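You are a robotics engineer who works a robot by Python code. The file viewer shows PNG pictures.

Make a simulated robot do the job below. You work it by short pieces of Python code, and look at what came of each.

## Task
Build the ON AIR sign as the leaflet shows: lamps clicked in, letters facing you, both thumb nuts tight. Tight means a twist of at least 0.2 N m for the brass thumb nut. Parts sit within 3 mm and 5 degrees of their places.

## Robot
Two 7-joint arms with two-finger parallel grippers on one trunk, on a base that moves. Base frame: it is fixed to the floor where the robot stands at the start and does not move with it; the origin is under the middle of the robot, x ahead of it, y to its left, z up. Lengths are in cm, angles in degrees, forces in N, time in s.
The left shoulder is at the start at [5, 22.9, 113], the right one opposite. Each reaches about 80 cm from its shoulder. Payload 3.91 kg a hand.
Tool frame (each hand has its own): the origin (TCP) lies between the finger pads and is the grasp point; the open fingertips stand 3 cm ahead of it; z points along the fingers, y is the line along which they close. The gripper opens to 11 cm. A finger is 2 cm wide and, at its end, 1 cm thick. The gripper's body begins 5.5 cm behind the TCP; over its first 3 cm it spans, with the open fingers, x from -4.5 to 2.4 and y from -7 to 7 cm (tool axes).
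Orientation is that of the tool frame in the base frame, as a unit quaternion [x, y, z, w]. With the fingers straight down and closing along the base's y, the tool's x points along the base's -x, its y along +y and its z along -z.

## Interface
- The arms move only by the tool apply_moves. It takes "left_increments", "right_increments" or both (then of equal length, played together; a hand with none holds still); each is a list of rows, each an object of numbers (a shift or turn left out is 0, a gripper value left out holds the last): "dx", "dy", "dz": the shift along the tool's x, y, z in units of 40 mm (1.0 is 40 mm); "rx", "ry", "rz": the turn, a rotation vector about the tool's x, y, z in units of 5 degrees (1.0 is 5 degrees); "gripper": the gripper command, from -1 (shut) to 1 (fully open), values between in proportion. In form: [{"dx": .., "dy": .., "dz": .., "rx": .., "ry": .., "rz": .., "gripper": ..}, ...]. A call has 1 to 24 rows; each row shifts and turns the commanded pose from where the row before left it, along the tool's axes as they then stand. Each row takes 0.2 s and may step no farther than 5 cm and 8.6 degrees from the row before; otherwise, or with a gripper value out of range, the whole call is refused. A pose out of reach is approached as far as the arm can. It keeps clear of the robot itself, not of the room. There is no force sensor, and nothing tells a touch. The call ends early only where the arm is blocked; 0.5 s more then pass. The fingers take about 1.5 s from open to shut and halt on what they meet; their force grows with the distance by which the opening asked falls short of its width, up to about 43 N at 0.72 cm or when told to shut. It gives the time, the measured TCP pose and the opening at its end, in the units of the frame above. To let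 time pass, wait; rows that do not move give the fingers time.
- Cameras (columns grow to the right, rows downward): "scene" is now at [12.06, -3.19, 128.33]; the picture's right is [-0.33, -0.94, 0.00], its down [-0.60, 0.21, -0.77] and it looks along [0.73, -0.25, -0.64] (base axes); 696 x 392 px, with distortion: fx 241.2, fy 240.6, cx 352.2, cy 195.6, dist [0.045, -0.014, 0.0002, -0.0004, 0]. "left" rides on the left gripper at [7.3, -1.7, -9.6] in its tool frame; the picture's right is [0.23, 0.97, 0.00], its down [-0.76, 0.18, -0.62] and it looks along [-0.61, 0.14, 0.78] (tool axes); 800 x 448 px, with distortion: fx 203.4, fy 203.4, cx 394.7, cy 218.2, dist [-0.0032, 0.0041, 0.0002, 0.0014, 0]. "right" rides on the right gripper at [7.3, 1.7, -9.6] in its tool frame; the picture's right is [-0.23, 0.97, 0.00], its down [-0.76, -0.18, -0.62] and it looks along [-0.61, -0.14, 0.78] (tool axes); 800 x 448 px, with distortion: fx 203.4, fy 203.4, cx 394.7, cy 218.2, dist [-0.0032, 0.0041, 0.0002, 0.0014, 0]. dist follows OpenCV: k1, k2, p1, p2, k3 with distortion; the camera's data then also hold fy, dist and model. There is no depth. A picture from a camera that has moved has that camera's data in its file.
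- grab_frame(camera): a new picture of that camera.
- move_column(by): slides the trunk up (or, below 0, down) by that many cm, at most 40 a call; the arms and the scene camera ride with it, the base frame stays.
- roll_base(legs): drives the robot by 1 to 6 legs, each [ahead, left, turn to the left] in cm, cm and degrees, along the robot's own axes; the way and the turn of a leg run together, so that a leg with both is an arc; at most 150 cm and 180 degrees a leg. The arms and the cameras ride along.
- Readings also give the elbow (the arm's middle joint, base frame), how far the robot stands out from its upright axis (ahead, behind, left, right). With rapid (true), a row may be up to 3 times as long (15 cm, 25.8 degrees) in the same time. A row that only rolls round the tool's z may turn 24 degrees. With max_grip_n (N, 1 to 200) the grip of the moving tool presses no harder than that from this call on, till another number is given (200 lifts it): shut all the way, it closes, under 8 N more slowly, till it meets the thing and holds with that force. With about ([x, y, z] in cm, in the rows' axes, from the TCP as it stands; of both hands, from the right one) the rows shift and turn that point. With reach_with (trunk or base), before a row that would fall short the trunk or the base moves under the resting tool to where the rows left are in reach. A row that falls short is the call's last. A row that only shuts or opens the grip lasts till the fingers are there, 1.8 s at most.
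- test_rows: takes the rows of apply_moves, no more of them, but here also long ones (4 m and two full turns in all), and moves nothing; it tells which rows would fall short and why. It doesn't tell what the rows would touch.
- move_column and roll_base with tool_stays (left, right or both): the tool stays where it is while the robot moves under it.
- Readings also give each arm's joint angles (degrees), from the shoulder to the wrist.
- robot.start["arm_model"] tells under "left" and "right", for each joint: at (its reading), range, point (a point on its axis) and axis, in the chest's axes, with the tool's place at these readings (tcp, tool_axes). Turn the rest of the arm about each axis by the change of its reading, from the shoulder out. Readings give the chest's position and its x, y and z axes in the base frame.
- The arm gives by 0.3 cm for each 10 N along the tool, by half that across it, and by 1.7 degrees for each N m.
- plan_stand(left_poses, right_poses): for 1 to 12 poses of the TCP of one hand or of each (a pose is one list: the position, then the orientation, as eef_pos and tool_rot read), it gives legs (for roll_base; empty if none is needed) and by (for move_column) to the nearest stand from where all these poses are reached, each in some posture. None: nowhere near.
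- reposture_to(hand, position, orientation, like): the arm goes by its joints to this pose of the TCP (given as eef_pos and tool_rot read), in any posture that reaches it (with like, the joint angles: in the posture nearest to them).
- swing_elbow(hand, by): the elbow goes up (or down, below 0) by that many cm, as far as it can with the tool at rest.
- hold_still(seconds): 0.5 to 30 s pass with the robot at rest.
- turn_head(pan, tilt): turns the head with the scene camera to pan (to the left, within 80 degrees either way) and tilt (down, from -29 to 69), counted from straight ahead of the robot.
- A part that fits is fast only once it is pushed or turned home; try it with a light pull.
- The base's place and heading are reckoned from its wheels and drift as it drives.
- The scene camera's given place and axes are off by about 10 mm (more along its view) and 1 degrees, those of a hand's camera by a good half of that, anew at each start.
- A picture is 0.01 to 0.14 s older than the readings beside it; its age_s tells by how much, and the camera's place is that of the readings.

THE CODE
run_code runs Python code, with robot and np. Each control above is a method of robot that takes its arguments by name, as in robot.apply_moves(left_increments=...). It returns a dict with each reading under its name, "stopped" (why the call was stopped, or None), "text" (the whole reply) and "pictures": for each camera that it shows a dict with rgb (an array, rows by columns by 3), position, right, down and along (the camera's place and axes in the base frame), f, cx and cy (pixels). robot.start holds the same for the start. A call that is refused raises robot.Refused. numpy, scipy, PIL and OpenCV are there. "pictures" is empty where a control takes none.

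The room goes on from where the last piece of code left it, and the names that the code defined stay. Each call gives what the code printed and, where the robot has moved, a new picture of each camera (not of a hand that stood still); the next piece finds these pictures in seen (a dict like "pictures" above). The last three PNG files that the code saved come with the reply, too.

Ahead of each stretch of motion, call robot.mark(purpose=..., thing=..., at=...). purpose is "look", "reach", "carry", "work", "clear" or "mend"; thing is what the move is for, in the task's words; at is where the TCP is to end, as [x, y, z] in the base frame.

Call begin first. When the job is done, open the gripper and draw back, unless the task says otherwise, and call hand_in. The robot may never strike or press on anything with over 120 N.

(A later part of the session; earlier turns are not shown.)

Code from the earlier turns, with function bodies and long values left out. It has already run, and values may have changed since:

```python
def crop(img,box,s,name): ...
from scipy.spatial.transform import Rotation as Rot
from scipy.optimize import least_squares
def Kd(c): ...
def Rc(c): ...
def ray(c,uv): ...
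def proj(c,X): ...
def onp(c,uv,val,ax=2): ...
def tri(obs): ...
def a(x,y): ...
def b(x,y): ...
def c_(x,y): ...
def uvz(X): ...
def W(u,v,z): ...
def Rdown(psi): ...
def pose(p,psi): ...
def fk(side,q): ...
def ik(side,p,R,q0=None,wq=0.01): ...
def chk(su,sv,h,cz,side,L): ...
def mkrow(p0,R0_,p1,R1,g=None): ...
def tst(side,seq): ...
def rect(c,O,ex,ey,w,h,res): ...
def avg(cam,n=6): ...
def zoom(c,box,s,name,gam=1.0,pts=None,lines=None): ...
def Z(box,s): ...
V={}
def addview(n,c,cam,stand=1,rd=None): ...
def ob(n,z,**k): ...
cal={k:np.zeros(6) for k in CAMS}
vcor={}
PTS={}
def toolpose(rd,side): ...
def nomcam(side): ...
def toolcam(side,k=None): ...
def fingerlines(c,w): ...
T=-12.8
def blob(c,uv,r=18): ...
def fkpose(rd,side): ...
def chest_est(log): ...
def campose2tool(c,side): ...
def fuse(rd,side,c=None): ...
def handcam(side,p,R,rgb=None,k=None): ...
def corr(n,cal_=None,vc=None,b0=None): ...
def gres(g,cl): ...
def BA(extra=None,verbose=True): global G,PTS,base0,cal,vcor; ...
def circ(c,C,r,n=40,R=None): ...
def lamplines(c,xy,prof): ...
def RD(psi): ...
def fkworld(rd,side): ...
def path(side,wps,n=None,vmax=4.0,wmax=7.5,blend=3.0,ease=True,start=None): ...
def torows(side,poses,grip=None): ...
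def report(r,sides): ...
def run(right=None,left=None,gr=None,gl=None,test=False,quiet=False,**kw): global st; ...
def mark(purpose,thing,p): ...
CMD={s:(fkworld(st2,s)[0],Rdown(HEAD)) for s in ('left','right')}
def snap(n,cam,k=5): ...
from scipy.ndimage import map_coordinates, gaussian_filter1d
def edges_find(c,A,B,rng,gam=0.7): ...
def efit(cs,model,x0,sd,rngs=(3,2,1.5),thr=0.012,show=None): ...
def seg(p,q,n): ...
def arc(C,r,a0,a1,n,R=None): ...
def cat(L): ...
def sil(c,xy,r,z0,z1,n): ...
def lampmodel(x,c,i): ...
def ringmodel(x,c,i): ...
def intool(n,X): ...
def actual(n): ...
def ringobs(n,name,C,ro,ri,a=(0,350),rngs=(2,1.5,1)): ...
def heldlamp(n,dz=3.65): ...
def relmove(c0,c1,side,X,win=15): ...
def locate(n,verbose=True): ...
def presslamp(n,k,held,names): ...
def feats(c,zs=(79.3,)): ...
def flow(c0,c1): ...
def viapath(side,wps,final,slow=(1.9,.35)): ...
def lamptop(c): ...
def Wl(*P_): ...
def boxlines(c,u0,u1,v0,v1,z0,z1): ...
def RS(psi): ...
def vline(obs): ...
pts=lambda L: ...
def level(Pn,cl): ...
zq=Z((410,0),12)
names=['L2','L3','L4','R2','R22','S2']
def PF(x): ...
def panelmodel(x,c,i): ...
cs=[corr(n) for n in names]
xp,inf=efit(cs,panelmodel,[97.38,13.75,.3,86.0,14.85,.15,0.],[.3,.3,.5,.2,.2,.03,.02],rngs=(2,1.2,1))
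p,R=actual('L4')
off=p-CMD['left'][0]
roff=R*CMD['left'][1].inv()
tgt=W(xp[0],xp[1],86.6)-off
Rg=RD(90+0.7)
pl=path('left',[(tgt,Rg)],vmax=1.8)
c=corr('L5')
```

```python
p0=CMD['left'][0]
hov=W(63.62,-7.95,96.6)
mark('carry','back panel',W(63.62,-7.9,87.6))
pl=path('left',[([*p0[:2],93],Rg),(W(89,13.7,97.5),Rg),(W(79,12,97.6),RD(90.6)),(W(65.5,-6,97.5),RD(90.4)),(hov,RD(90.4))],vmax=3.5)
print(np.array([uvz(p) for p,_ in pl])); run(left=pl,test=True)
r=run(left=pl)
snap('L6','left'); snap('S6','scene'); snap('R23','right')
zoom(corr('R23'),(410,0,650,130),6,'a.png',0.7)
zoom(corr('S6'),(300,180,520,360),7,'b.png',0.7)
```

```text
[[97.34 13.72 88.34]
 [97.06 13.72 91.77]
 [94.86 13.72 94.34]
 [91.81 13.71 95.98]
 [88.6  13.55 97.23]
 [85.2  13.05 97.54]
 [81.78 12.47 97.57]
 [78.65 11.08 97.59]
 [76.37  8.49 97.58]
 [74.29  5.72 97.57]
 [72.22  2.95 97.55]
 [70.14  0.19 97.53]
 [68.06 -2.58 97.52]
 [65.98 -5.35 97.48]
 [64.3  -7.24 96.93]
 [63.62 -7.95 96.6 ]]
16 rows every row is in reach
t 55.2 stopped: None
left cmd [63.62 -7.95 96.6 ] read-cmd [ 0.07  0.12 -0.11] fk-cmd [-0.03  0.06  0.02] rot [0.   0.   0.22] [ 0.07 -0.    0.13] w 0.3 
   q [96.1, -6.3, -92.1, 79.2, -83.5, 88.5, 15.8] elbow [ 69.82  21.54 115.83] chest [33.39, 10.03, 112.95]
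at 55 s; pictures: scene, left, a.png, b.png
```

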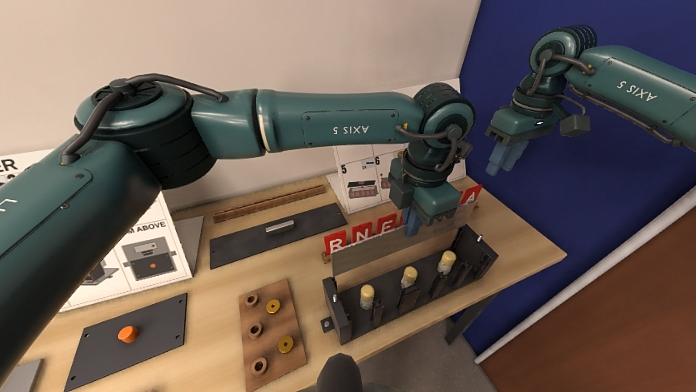

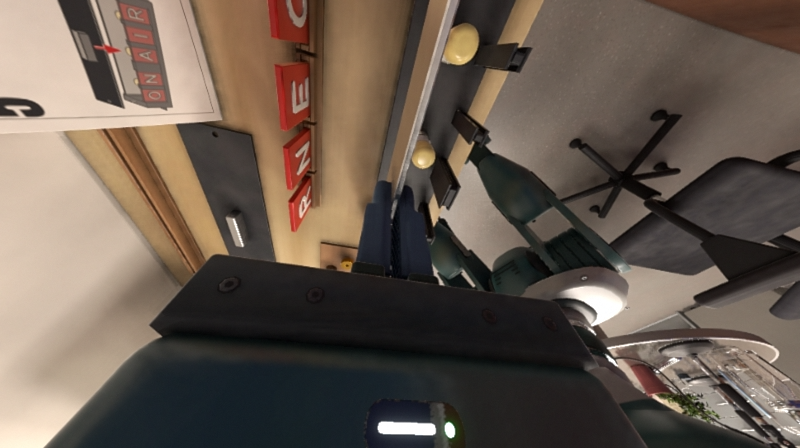

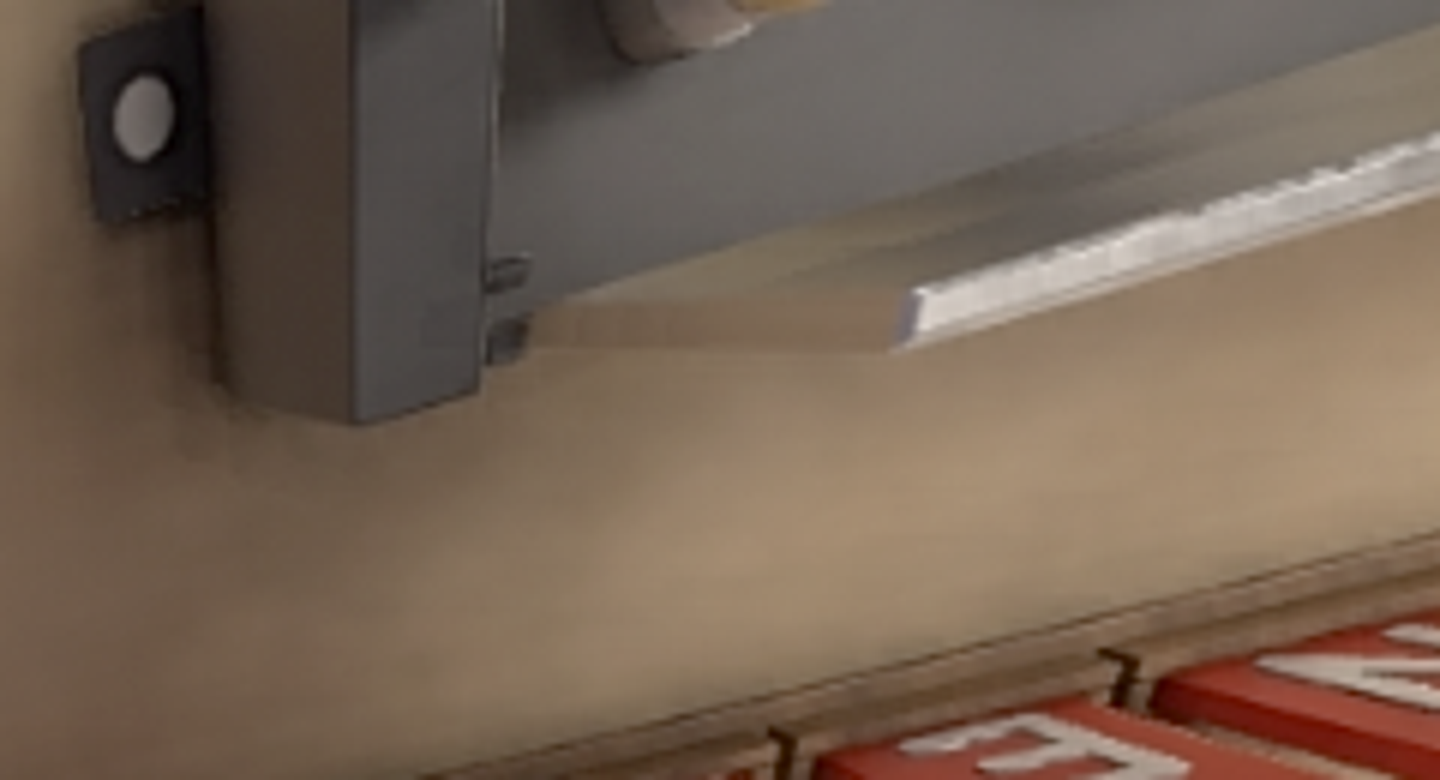

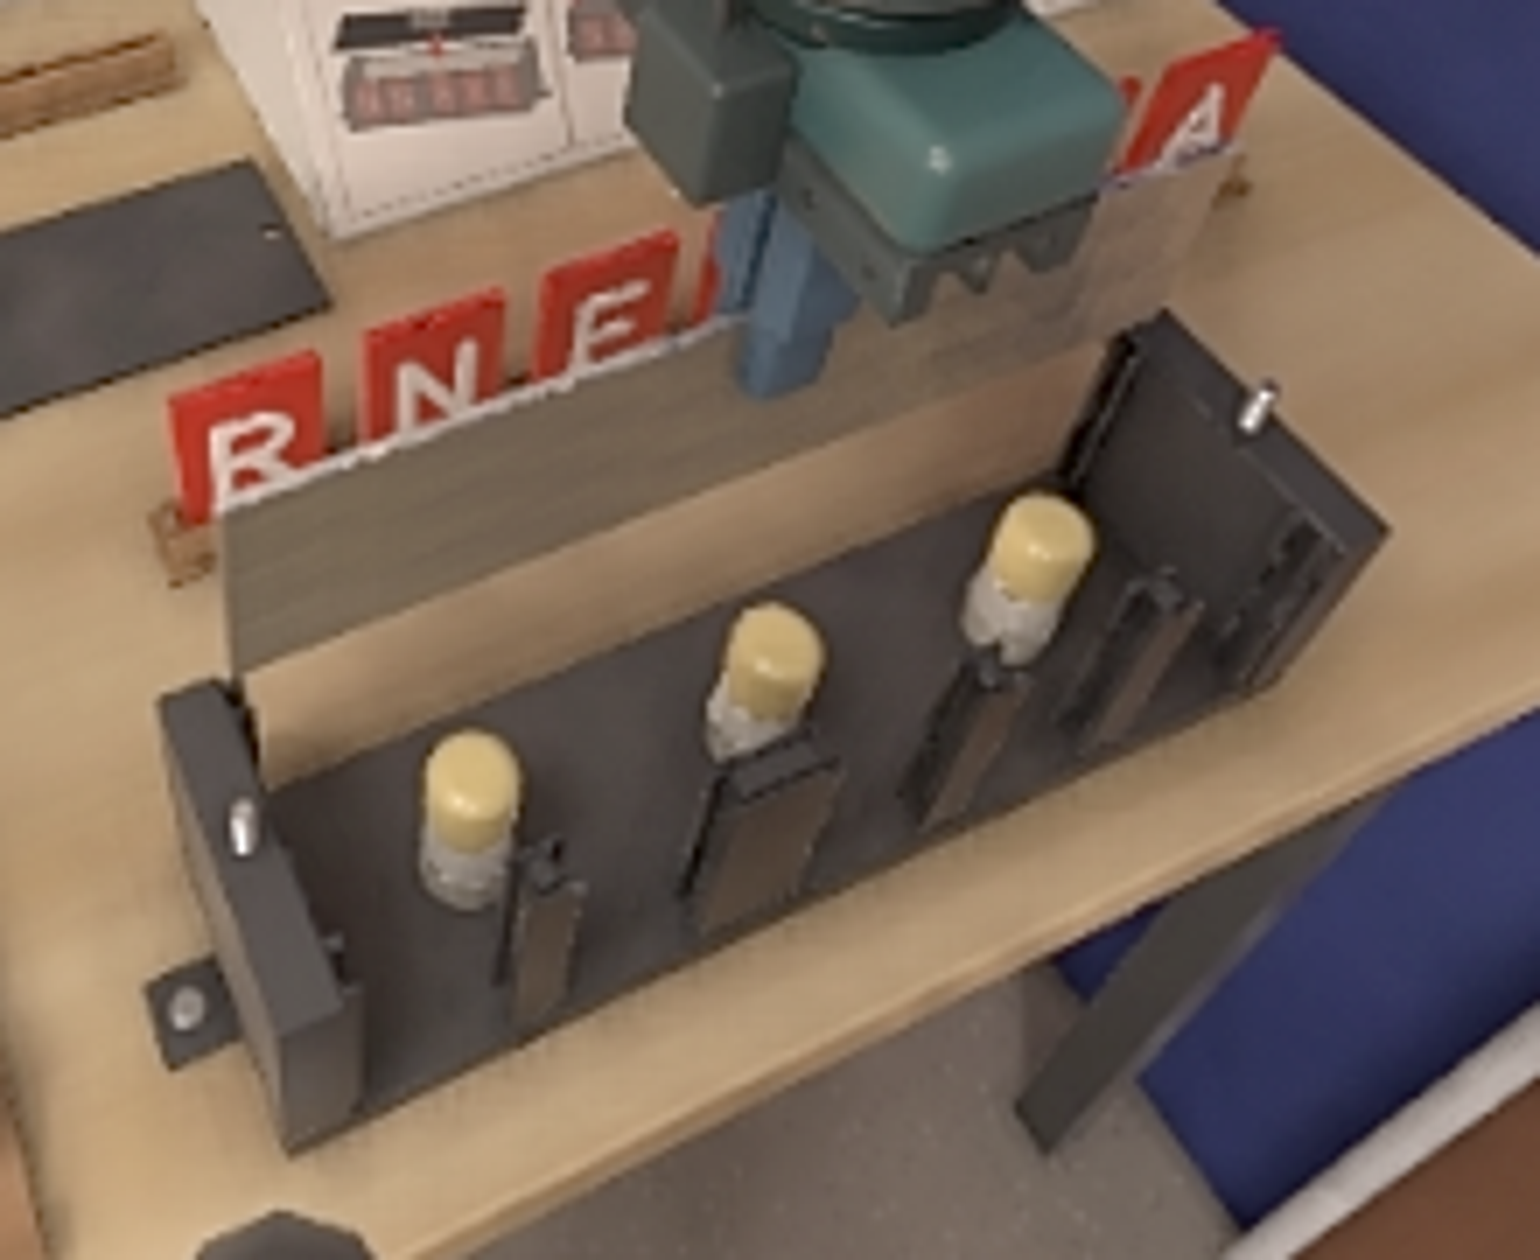

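```python
ob('R23',Z((410,0),6),wROB=(358,423)); 
print(V['R23']['c']['position']-V['R22']['c']['position'], V['R23']['obs']['wROB']-V['R22']['obs']['wROB'], flow(corr('R22'),V['R23']['c']))
V['R23']['obs'].update({k:V['R22']['obs'][k] for k in('lidFR','holeR','leafBL')} if np.abs(V['R23']['obs']['wROB']-V['R22']['obs']['wROB']).max()<.3 else {})
locate('R23')
zs=Z((300,180),7)
ob('S6',zs,wLOB=(159,699),wROB=(1166,308),wROF=(1392,530),screwL=(185,1007),holeR=(271,233),lidFR=(331,303),lidBR=(252,159),studR=(1266,391),wLOF=(281,1033),leafBL=(334,245))
locate('S6')
c=corr('R23'); zq=Z((410,0),6)
for p,z in [((917,287),95.8),((892,351),95.8),((532,303),88.2),((522,345),88.2),((531,253),86.95),((531,278),86.95),((529,323),86.95),((526,354),86.95),((481,390),86.95)]: print(p,uvz(onp(c,zq(*p),z)))
c=corr('S6')
for p,z in [((221,510),95.8),((234,676),88.2),((1232,150),95.8)]: print('S',p,uvz(onp(c,zs(*p),z)),uvz(onp(c,zs(*p),z+.2)))
print('tool',uvz(V['L6']['tp'][0]),uvz((V['L6']['tp'][1]*RD(90).inv()).as_rotvec(degrees=True)),'at grasp',uvz(V['L5']['tp'][0]),uvz((V['L5']['tp'][1]*RD(90).inv()).as_rotvec(degrees=True)))
c=corr('L6'); zoom(c,(350,0,560,260),6,'a.png',0.6,pts=proj(c,np.array(list(PTS.values()))))
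zoom(corr('R23'),(480,30,580,80),15,'b.png',0.7)
```

```text
[-0.02  0.02  0.  ] [-0.25  0.08] [ 0.03  0.04 -0.01  0.04  0.03  0.06]
R23 corr [-0.02 -0.07 -0.01] [-0.04  0.   -0.09] res {'wROB': [-0.0, -0.2], 'lidFR': [0.0, 0.1], 'holeR': [-0.2, -0.0], 'leafBL': [-0.0, 0.2]}
S6 corr [0.02 0.03 0.01] [-0.02 -0.02 -0.01] res {'wLOB': [-0.2, -0.0], 'wROB': [-0.3, 0.2], 'wROF': [-0.3, 0.0], 'screwL': [0.3, 0.1], 'holeR': [0.1, 0.1], 'lidFR': [0.6, 0.1], 'lidBR': [0.4, 0.1], 'studR': [0.4, -0.4], 'wLOF': [-0.6, 0.2], 'leafBL': [-0.3, -0.7]}
(917, 287) [ 63.67 -22.81  95.8 ]
(892, 351) [ 64.05 -22.89  95.8 ]
(532, 303) [ 63.65 -22.8   88.2 ]
(522, 345) [ 64.06 -22.89  88.2 ]
(531, 253) [ 63.22 -22.38  86.95]
(531, 278) [ 63.48 -22.36  86.95]
(529, 323) [ 63.96 -22.34  86.95]
(526, 354) [ 64.29 -22.36  86.95]
(481, 390) [ 64.56 -22.93  86.95]
S (221, 510) [63.29  6.92 95.8 ] [63.16  6.96 96.  ]
S (234, 676) [63.43  6.98 88.2 ] [63.32  7.01 88.4 ]
S (1232, 150) [ 63.49 -22.36  95.8 ] [ 63.36 -22.15  96.  ]
tool [63.66 -7.83 96.5 ] [0.04 0.03 0.57] at grasp [97.42 13.88 86.69] [-0.06 -0.05  0.56]
at 55 s; pictures: a.png, b.png
```

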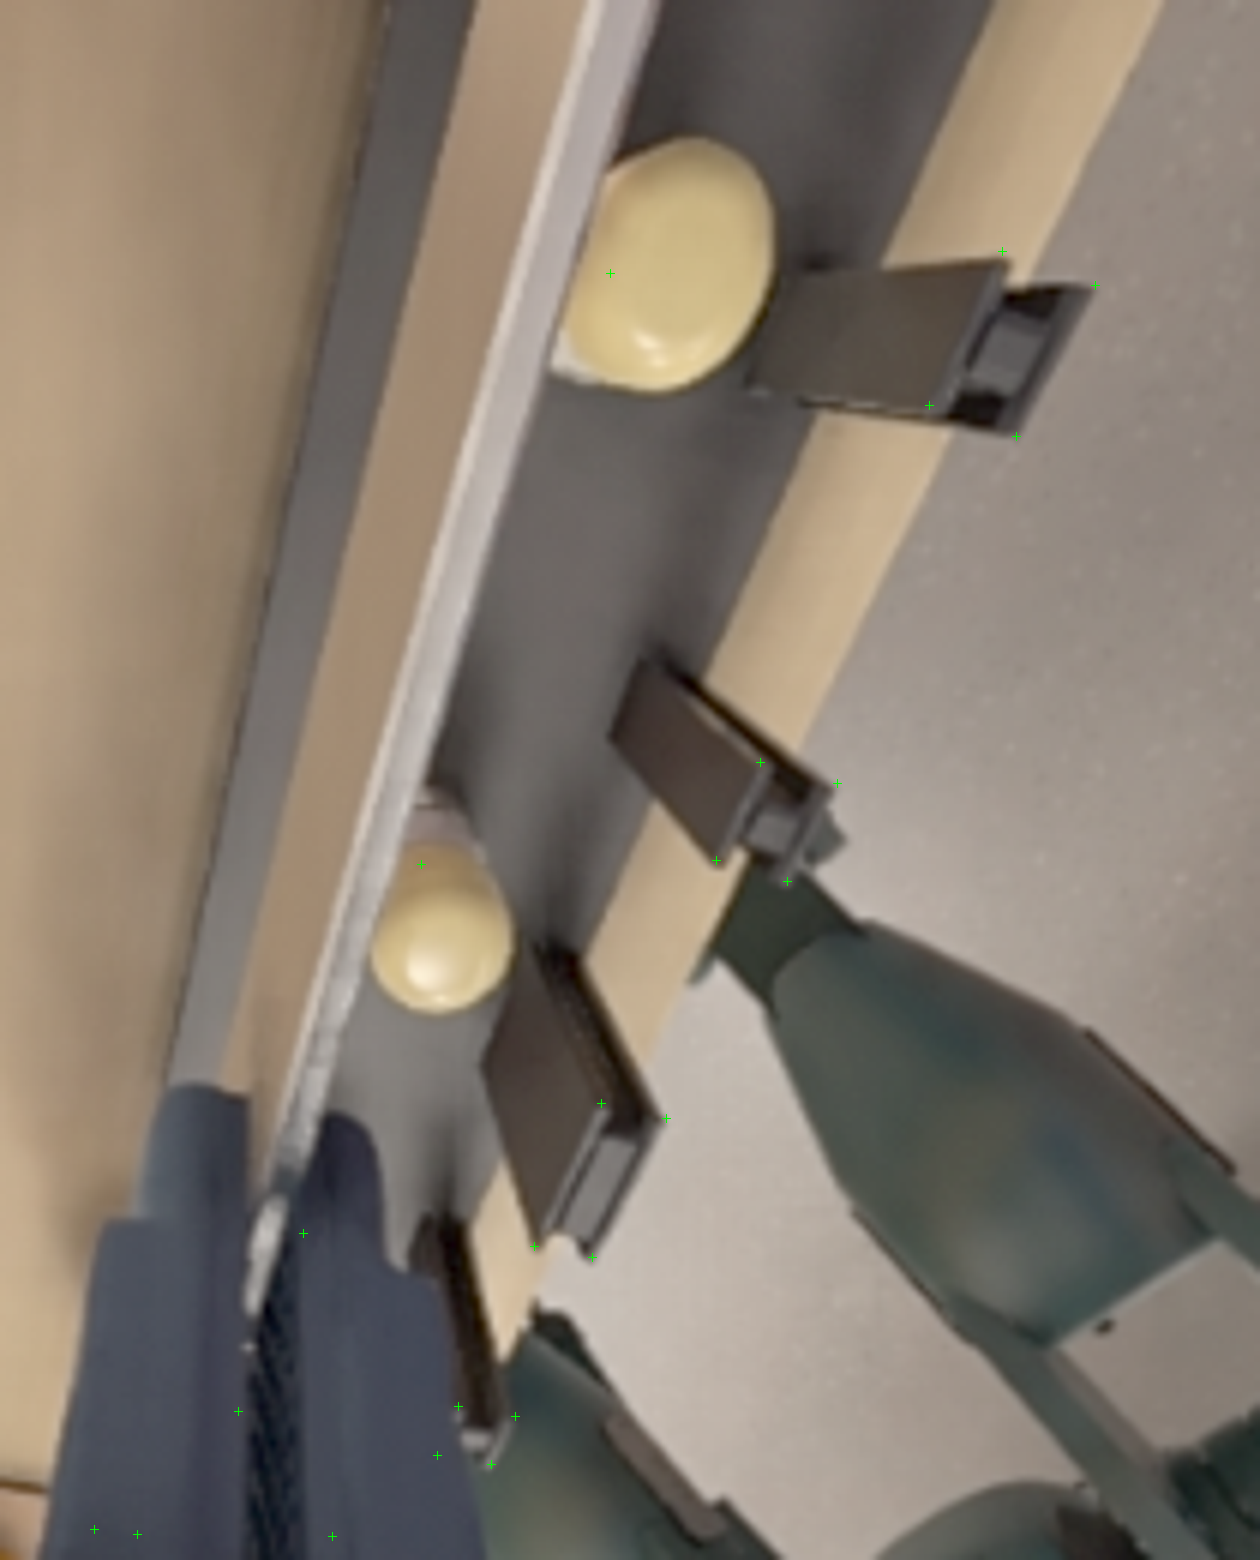

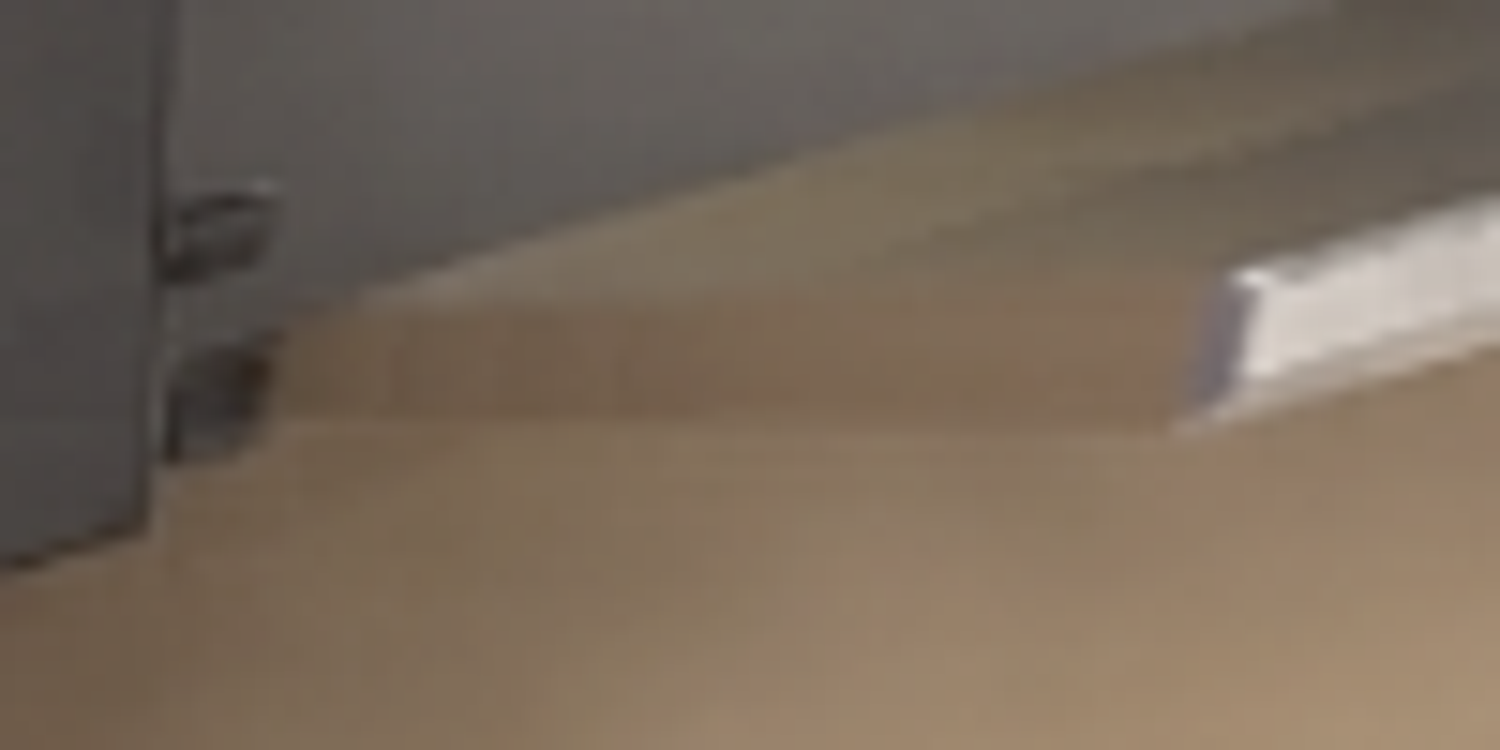

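```python
base=hov+W(-.05,.05,0); Rp=RD(90.18)
mark('carry','back panel',[*base[:2],87.6])
r=run(left=[(np.r_[base[:2],z],Rp) for z in (96.2,95.7,95.35,95.0,94.6)])
snap('L7','left'); snap('R24','right'); snap('S7','scene')
zoom(corr('R24'),(470,20,600,90),11,'a.png',0.7)
zoom(corr('S7'),(315,240,385,310),14,'b.png',0.6)
print('tool',uvz(V['L7']['tp'][0]),uvz((V['L7']['tp'][1]*RD(90).inv()).as_rotvec(degrees=True)))
```

```text
t 56.6 stopped: None
left cmd [63.57 -7.9  94.6 ] read-cmd [-0.02 -0.02 -0.2 ] fk-cmd [0.01 0.07 0.04] rot [ 0.    0.   -0.04] [ 0.   -0.07 -0.07] w 0.3 
   q [94.3, -6.2, -93.7, 79.7, -85.1, 86.7, 15.7] elbow [ 69.57  21.68 114.94] chest [33.4, 10.04, 112.95]
tool [63.53 -7.87 94.46] [-0.    0.05  0.11]
at 57 s; pictures: scene, left, a.png, b.png
```

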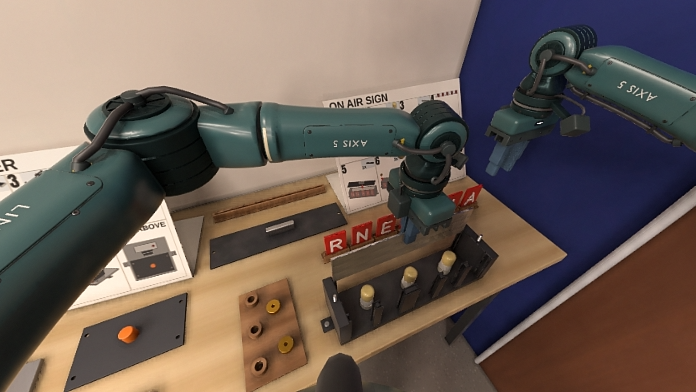

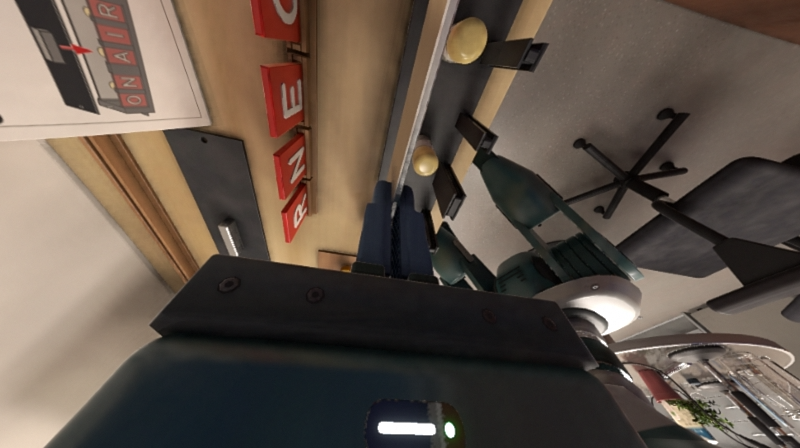

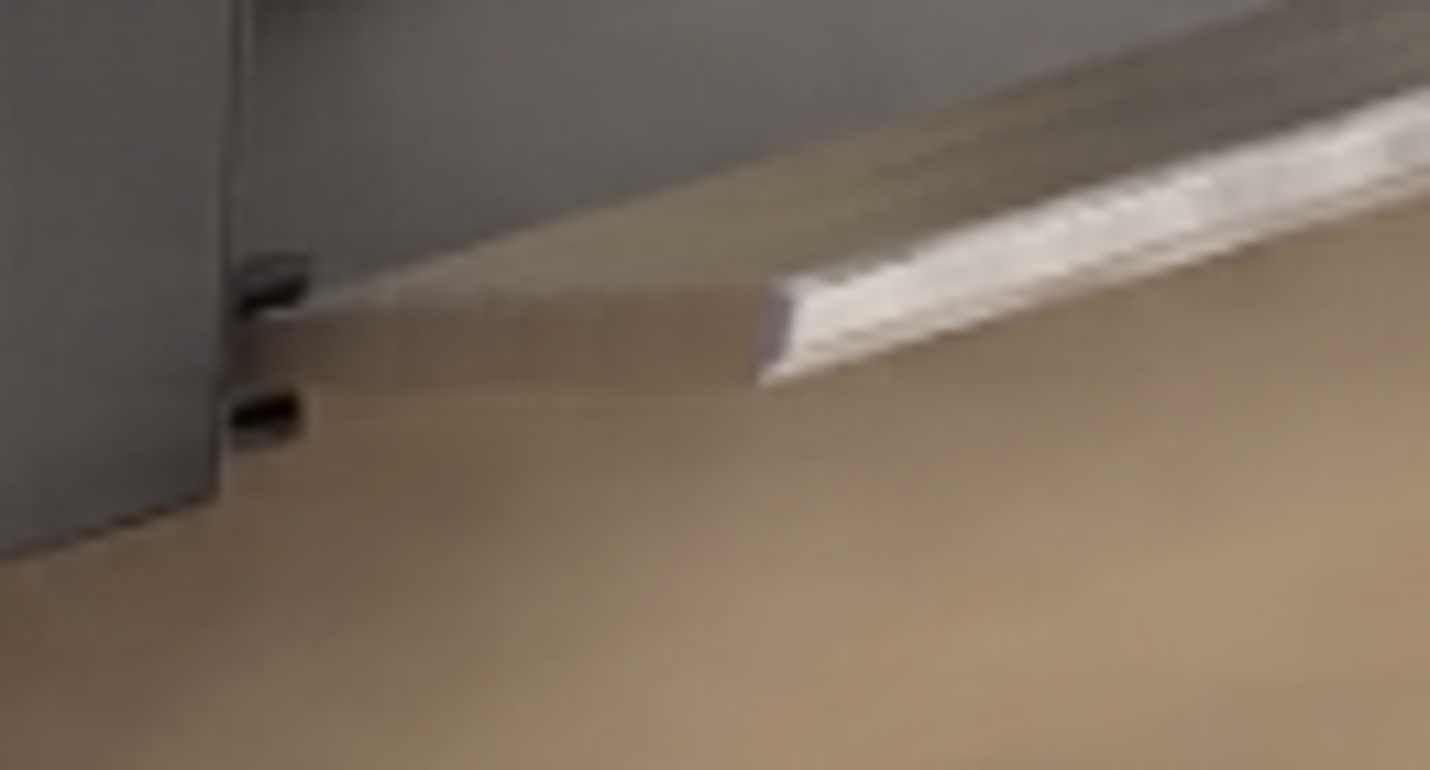

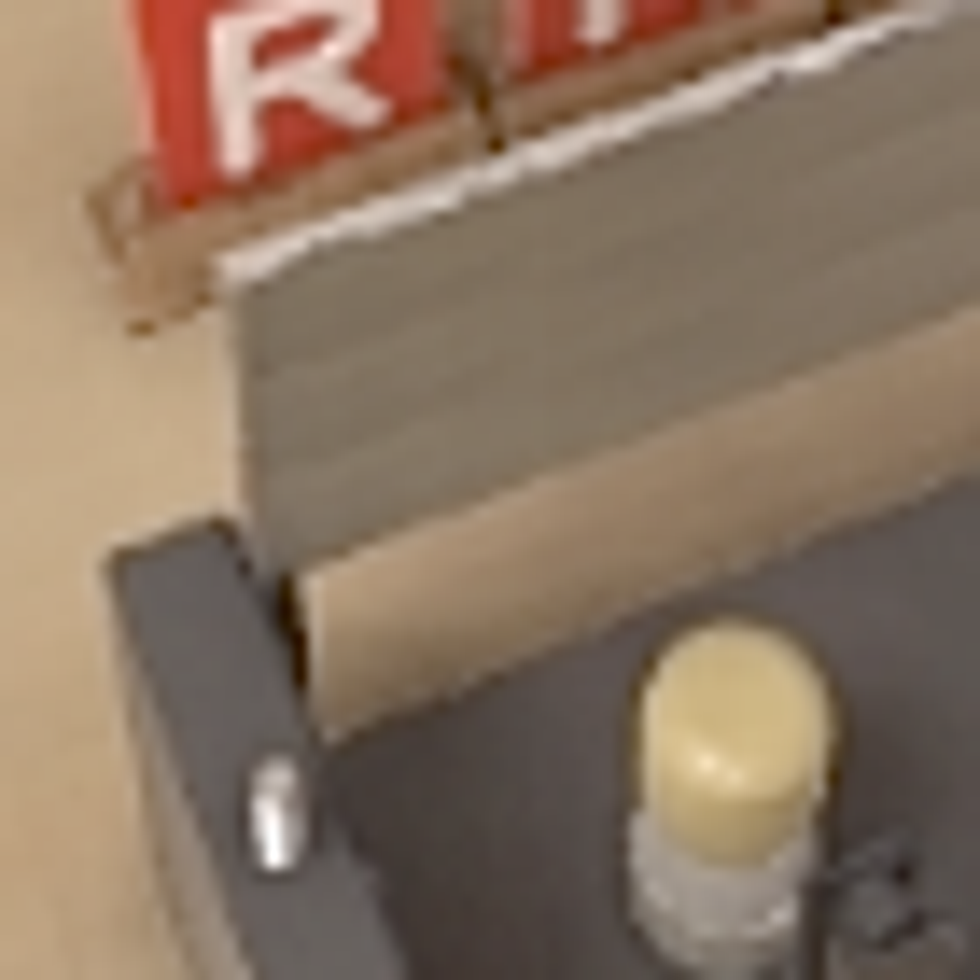

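```python
base=base+W(.03,0,0); Rp=RD(90.25)
r=run(left=[(np.r_[base[:2],z],Rp) for z in (93.8,92.5,91.1,89.8,88.8,88.1,87.65,87.3)])
snap('L8','left'); snap('R25','right'); snap('S8','scene')
c=corr('R22'); c['rgb']=V['R25']['c']['rgb']
zoom(c,(450,0,650,90),7.5,'a.png',0.7)
zoom(corr('S8'),(310,210,510,355),7.5,'b.png',0.6)
print('tool',uvz(V['L8']['tp'][0]),uvz((V['L8']['tp'][1]*RD(90).inv()).as_rotvec(degrees=True)))
```

```text
t 58.4 stopped: None
left cmd [63.6 -7.9 87.3] read-cmd [0.13 0.08 0.28] fk-cmd [ 0.06 -0.02  0.4 ] rot [ 0.09 -0.07 -0.04] [ 0.09  0.03 -0.01] w 0.3 
   q [87.8, -7.1, -99.3, 77.9, -90.2, 80.8, 15.4] elbow [ 69.53  21.13 111.3 ] chest [33.42, 10.15, 112.97]
tool [63.63 -7.79 87.59] [ 0.05 -0.    0.24]
at 58 s; pictures: scene, left, a.png, b.png
```

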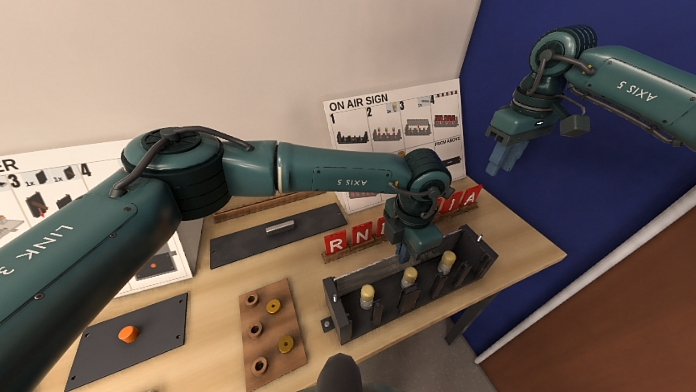

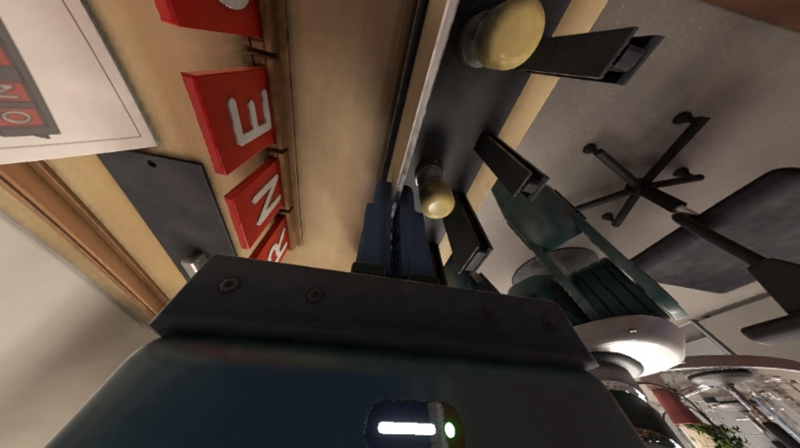

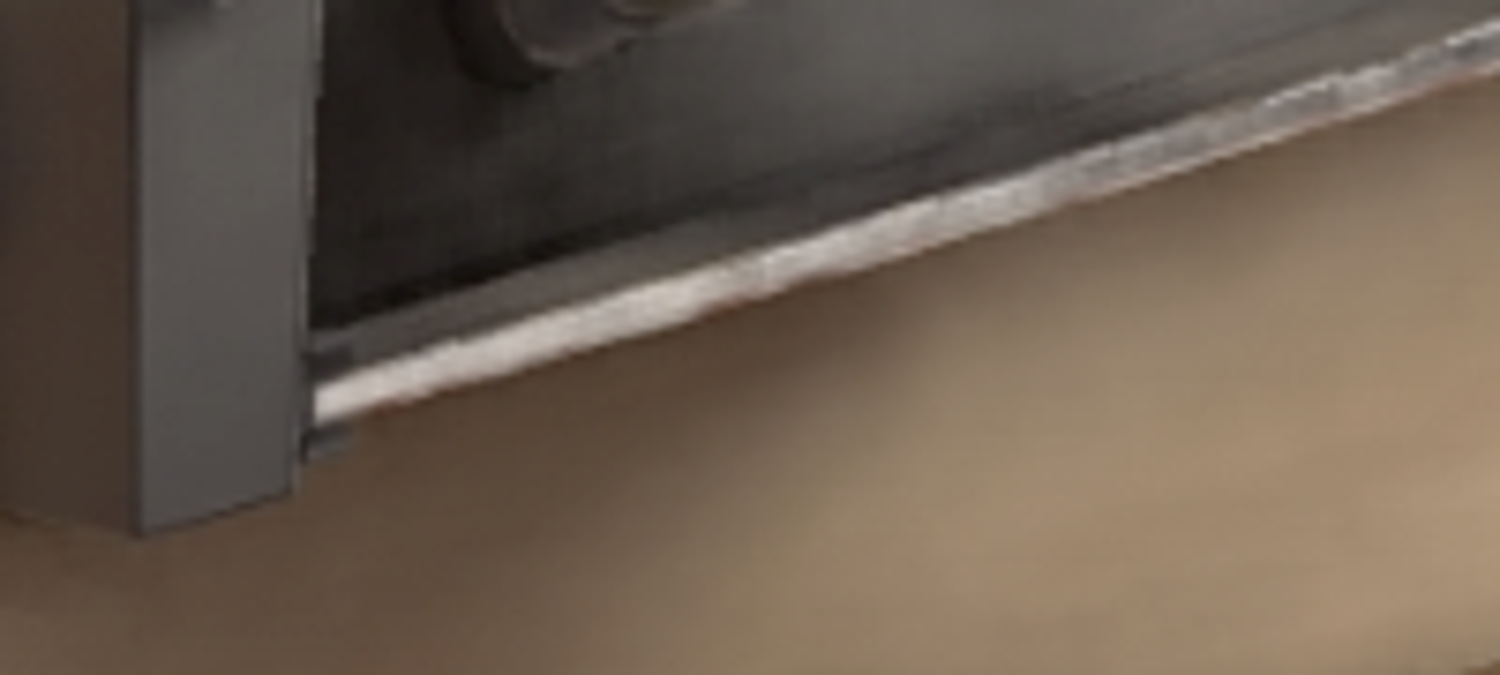

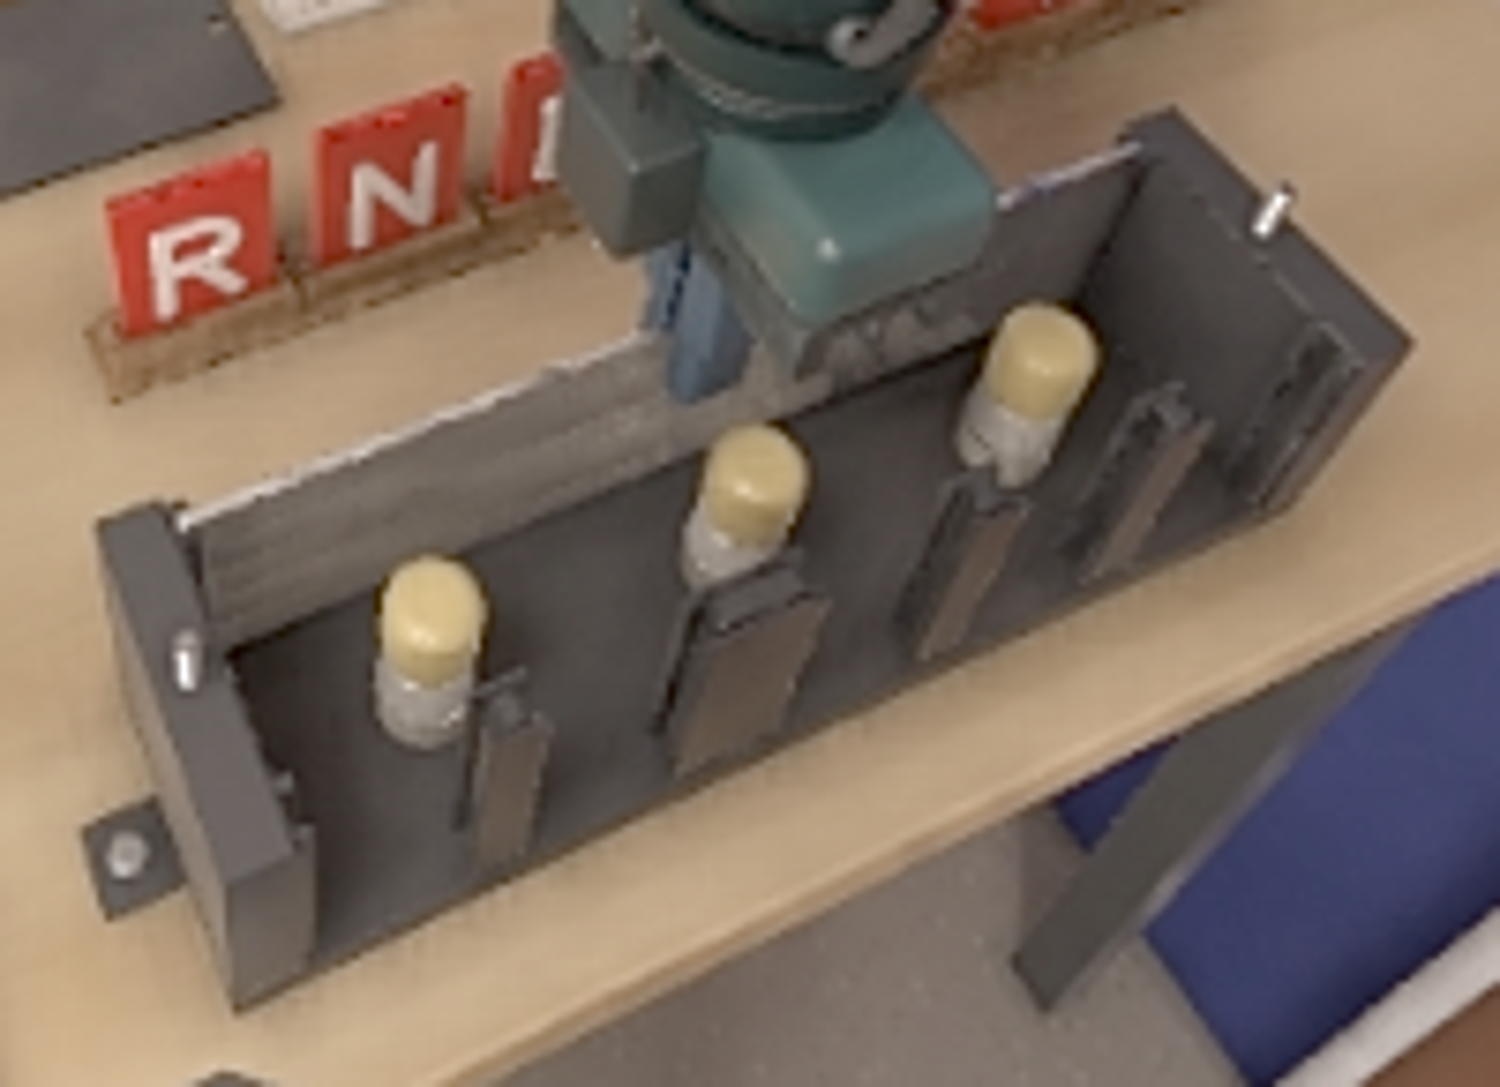

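```python
def redimg(c):
    f=c['rgb'].astype(float); r_=(f[...,0]-f[...,1]*1.0)/(f[...,0]+f[...,1]+25); d=dict(c)
    d['red']=r_; d['rgb']=np.repeat((np.clip(r_,0,1)**(1/0.7)*255)[...,None],3,2); return d
def boxsil(c,f,hx,hy,z0,z1,n=12,bottom=False):
    """silhouette edges of a box; f maps local (a,b,z) to world"""
    cen=f(0,0,(z0+z1)/2); cor=lambda s:f(s[0]*hx,s[1]*hy,z1 if s[2]>0 else z0)
    def front(ax,s):
        a_=[0,0,(z0+z1)/2]; a_[ax]=s*(hx,hy)[ax] if ax<2 else (z1 if s>0 else z0); P_=f(*a_); return (P_-cen)@(c['position']-P_)>0
    E=[]
    for ax in range(3):
        o=[k for k in range(3) if k!=ax]
        for s1 in(-1,1):
            for s2 in(-1,1):
                if front(o[0],s1)!=front(o[1],s2) and (bottom or not(o[1]==2 and s2<0)):
                    a_=[0,0,0];a_[o[0]]=s1;a_[o[1]]=s2;b_=list(a_);a_[ax]=-1;b_[ax]=1; E.append((tuple(a_),tuple(b_),n if ax else 2))
    return E
def boxedges(E,f,hx,hy,z0,z1):
    cor=lambda s:f(s[0]*hx,s[1]*hy,z1 if s[2]>0 else z0); L=[]
    for a_,b_,n in E:
        A,B=cor(a_),cor(b_); t=.08 if n>2 else .35; L.append(seg(A+(B-A)*t,B+(A-B)*t,n))
    return cat(L)
def TF(x):
    C=W(x[0],x[1],x[3]); Q=Rot.from_euler('z',T+x[2],degrees=True)*Rot.from_euler('yx',[x[6],x[7]],degrees=True); return lambda a,b,z:C+Q.apply([a,b,z])
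def fit_tile(cs,x0,sd,z0=-5.6,bottom=False,rngs=(3,2,1.2)):
    rs=[redimg(c) for c in cs]; x=np.array(x0,float); x0=x.copy()
    for rng in rngs:
        Es=[boxsil(c,TF(x),x[5],x[4],z0,0,bottom=bottom) for c in rs]; M=[]
        for c,E in zip(rs,Es):
            A,B=boxedges(E,TF(x),x[5],x[4],z0,0); uv,nr,s=edges_find(c,A,B,rng)
            cc=proj(c,TF(x)(0,0,z0/2))[0]; sg=np.sign(((uv-cc)*nr).sum(1))[:,None]
            g=lambda q:map_coordinates(c['red'],[q[:,1],q[:,0]],order=1,mode='nearest')
            ok=(s>.04)&(g(uv-sg*nr*1.8)>.3)&(g(uv+sg*nr*2.2)<.27); M.append((uv,nr,ok))
        f=lambda y:np.concatenate([((proj(c,boxedges(E,TF(y),y[5],y[4],z0,0)[0])-uv)*nr).sum(1)*ok/.35 for c,E,(uv,nr,ok) in zip(rs,Es,M)]+[(y-x0)/np.array(sd)])
        s=least_squares(f,x,loss='cauchy',f_scale=1.5); x=s.x
    e=s.fun[:-len(x)]*.35; e=e[e!=0]
    return x,dict(n=len(e),mad=round(float(np.median(np.abs(e))),2),M=M,sd=np.sqrt(np.diag(np.linalg.inv(s.jac.T@s.jac))))
TILE={}
for k,v0 in zip('RNECOIA',[3.0,-3.55,-10.1,-16.7,-23.3,-29.9,-36.5]):
    cs=[corr(n) for n in ['R2','R3','R22','L2','L3','L6','L7','S2']]
    x,inf=fit_tile(cs,[74.05+(3-v0)*.005,v0,.3,86.0,2.45,.25,0,0],[.3,.3,.7,.2,.1,.1,1,.3]); TILE[k]=x
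    print(k,np.round(x,2),inf['n'],inf['mad'],inf['sd'][:4])
def tilelines(c,x,z0=-7.5):
    f=TF(x); hx,hy=x[5],x[4]
    return [proj(c,[f(s*hx,b_*hy,z) for b_,z in((-1,z0),(-1,0),(1,0),(1,z0),(-1,z0))]) for s in(-1,1)]
c=corr('R22'); zoom(c,(340,60,800,210),3.4,'a.png',0.8,lines=sum([tilelines(c,TILE[k]) for k in TILE],[]))
c=corr('L7'); zoom(c,(230,0,340,260),5.5,'b.png',0.8,lines=sum([tilelines(c,TILE[k]) for k in 'RNE'],[]))
```

```text
R [73.97  3.   -0.12 85.89  2.43  0.28  1.14 -0.56] 184 0.13 [0.01 0.01 0.24 0.02]
N [73.97 -3.6  -0.05 85.89  2.41  0.33 -0.14  0.26] 169 0.19 [0.01 0.01 0.25 0.03]
E [ 74.01 -10.19   0.32  85.88   2.46   0.32  -0.38  -0.08] 165 0.14 [0.02 0.01 0.22 0.02]
C [ 74.1  -16.79   0.32  85.9    2.48   0.26   0.13  -0.25] 146 0.17 [0.01 0.01 0.24 0.03]
O [ 74.08 -23.39  -0.12  85.88   2.39   0.34  -0.42  -0.12] 112 0.14 [0.02 0.02 0.31 0.03]
I [ 74.18 -29.99   0.65  85.87   2.49   0.25   0.68   0.08] 126 0.13 [0.02 0.01 0.37 0.02]
A [ 74.27 -36.7    2.42  85.94   2.52   0.28  -0.89  -1.23] 116 0.19 [0.03 0.04 0.46 0.04]
at 58 s; pictures: a.png, b.png
```

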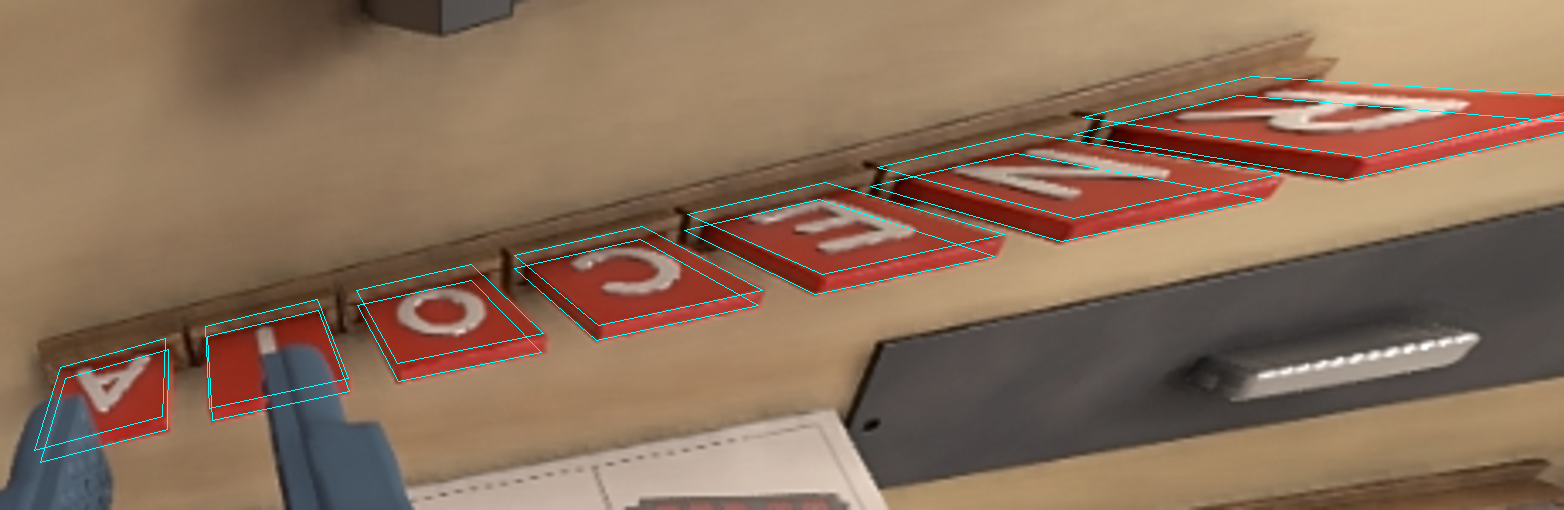

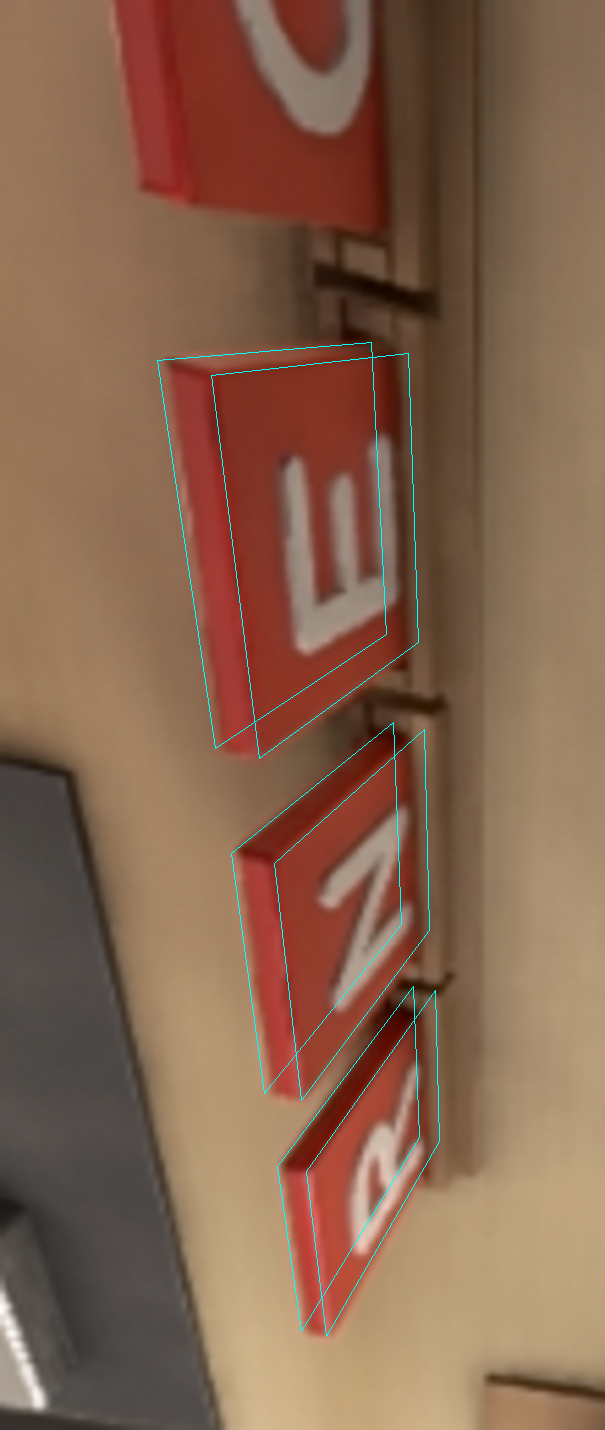

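```python
TV={k:3.0-6.6*i for i,k in enumerate('RNECOIA')}
def tilepos(k,z): return W(73.95+0.0065*(3-TV[k]),TV[k],z)
mark('clear','back panel',W(89,19,103))
r=run(left=[(np.r_[base[:2],87.65],Rp),(np.r_[base[:2],87.65],Rp)],gl=[0,1.4],quiet=True); print(r['left_width'])
pl=path('left',[([*base[:2],94],Rp),(W(68,0,100),Rp),(W(88.5,19,103),RS(90))])
pr=path('right',[(tilepos('O',96)-W(.15,.05,0),RS(-90)),(tilepos('O',90.3)-W(.15,.05,0),RS(-90))])
print(len(pl),len(pr)); run(pr,pl,2.5,[1.4]*3+[3.2]*(len(pl)-3),test=True)
```

```text
1.42
13 15
15 rows every row is in reach
at 59 s; pictures: scene, left
```

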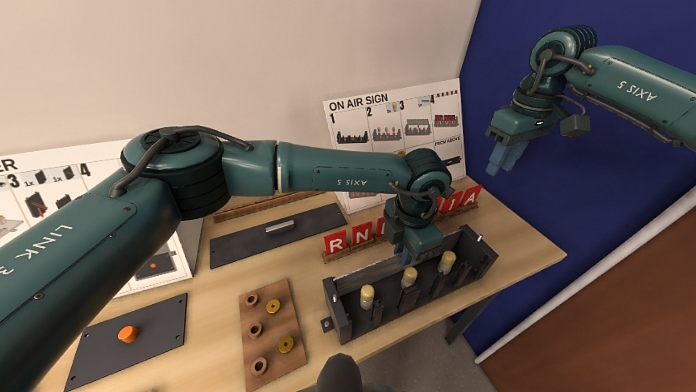

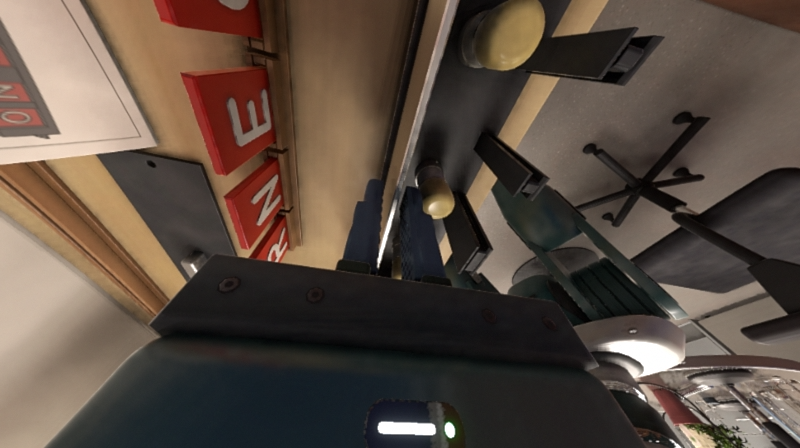

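```python
mark('reach','letter O',tilepos('O',87))
r=run(pr,pl,2.5,[1.4]*3+[3.2]*(len(pl)-3))
snap('R26','right'); snap('L9','left')
c=corr('R26')
def fit1(n,x0,sd=(.3,.3,.5,.03,.02,.02,.3,.2),**k):
    return fit_tile([corr(n)],x0,sd,**k)
x0=lambda k:[*uvz(tilepos(k,0))[:2],.3,85.89,2.46,.28,0,0]
for k in 'OI':
    x,inf=fit1('R26',x0(k)); print(k,np.round(x,2),inf['n'],inf['mad'],intool('R26',TF(x)(0,0,0))); TILE[k]=x
zoom(c,(250,0,560,300),4.5,'a.png',0.8,lines=sum([tilelines(c,TILE[k]) for k in 'OI'],[]))
```

```text
t 62.5 stopped: None
right cmd [ 73.97 -23.45  90.3 ] read-cmd [0.08 0.21 0.04] fk-cmd [ 0.01  0.04 -0.13] rot [-0.11  0.23 -0.  ] [-0.13  0.16  0.07] w 2.44 
   q [82.8, 38.2, -85.5, 77.4, -95.6, 89.0, -71.3] elbow [ 45.25 -31.2  110.28] chest [33.24, 10.07, 113.22]
left cmd [ 88.5  19.  103. ] read-cmd [ 0.27 -0.1  -0.17] fk-cmd [ 0.17 -0.06 -0.27] rot [-0.07 -0.09 -0.09] [ 0.03 -0.1  -0.04] w 3.22 
   q [100.5, 36.6, -90.8, 77.7, -83.0, 97.1, -28.3] elbow [ 72.56  43.97 118.08] chest [33.24, 10.07, 113.22]
O [ 74.11 -23.32   0.52  85.89   2.46   0.28   0.01   0.01] 24 0.13 [0.09 0.06 4.46]
I [ 74.25 -29.98   0.44  85.89   2.46   0.37  -0.14  -0.01] 26 0.1 [-6.58  0.16  4.47]
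at 63 s; pictures: scene, right, left, a.png
```

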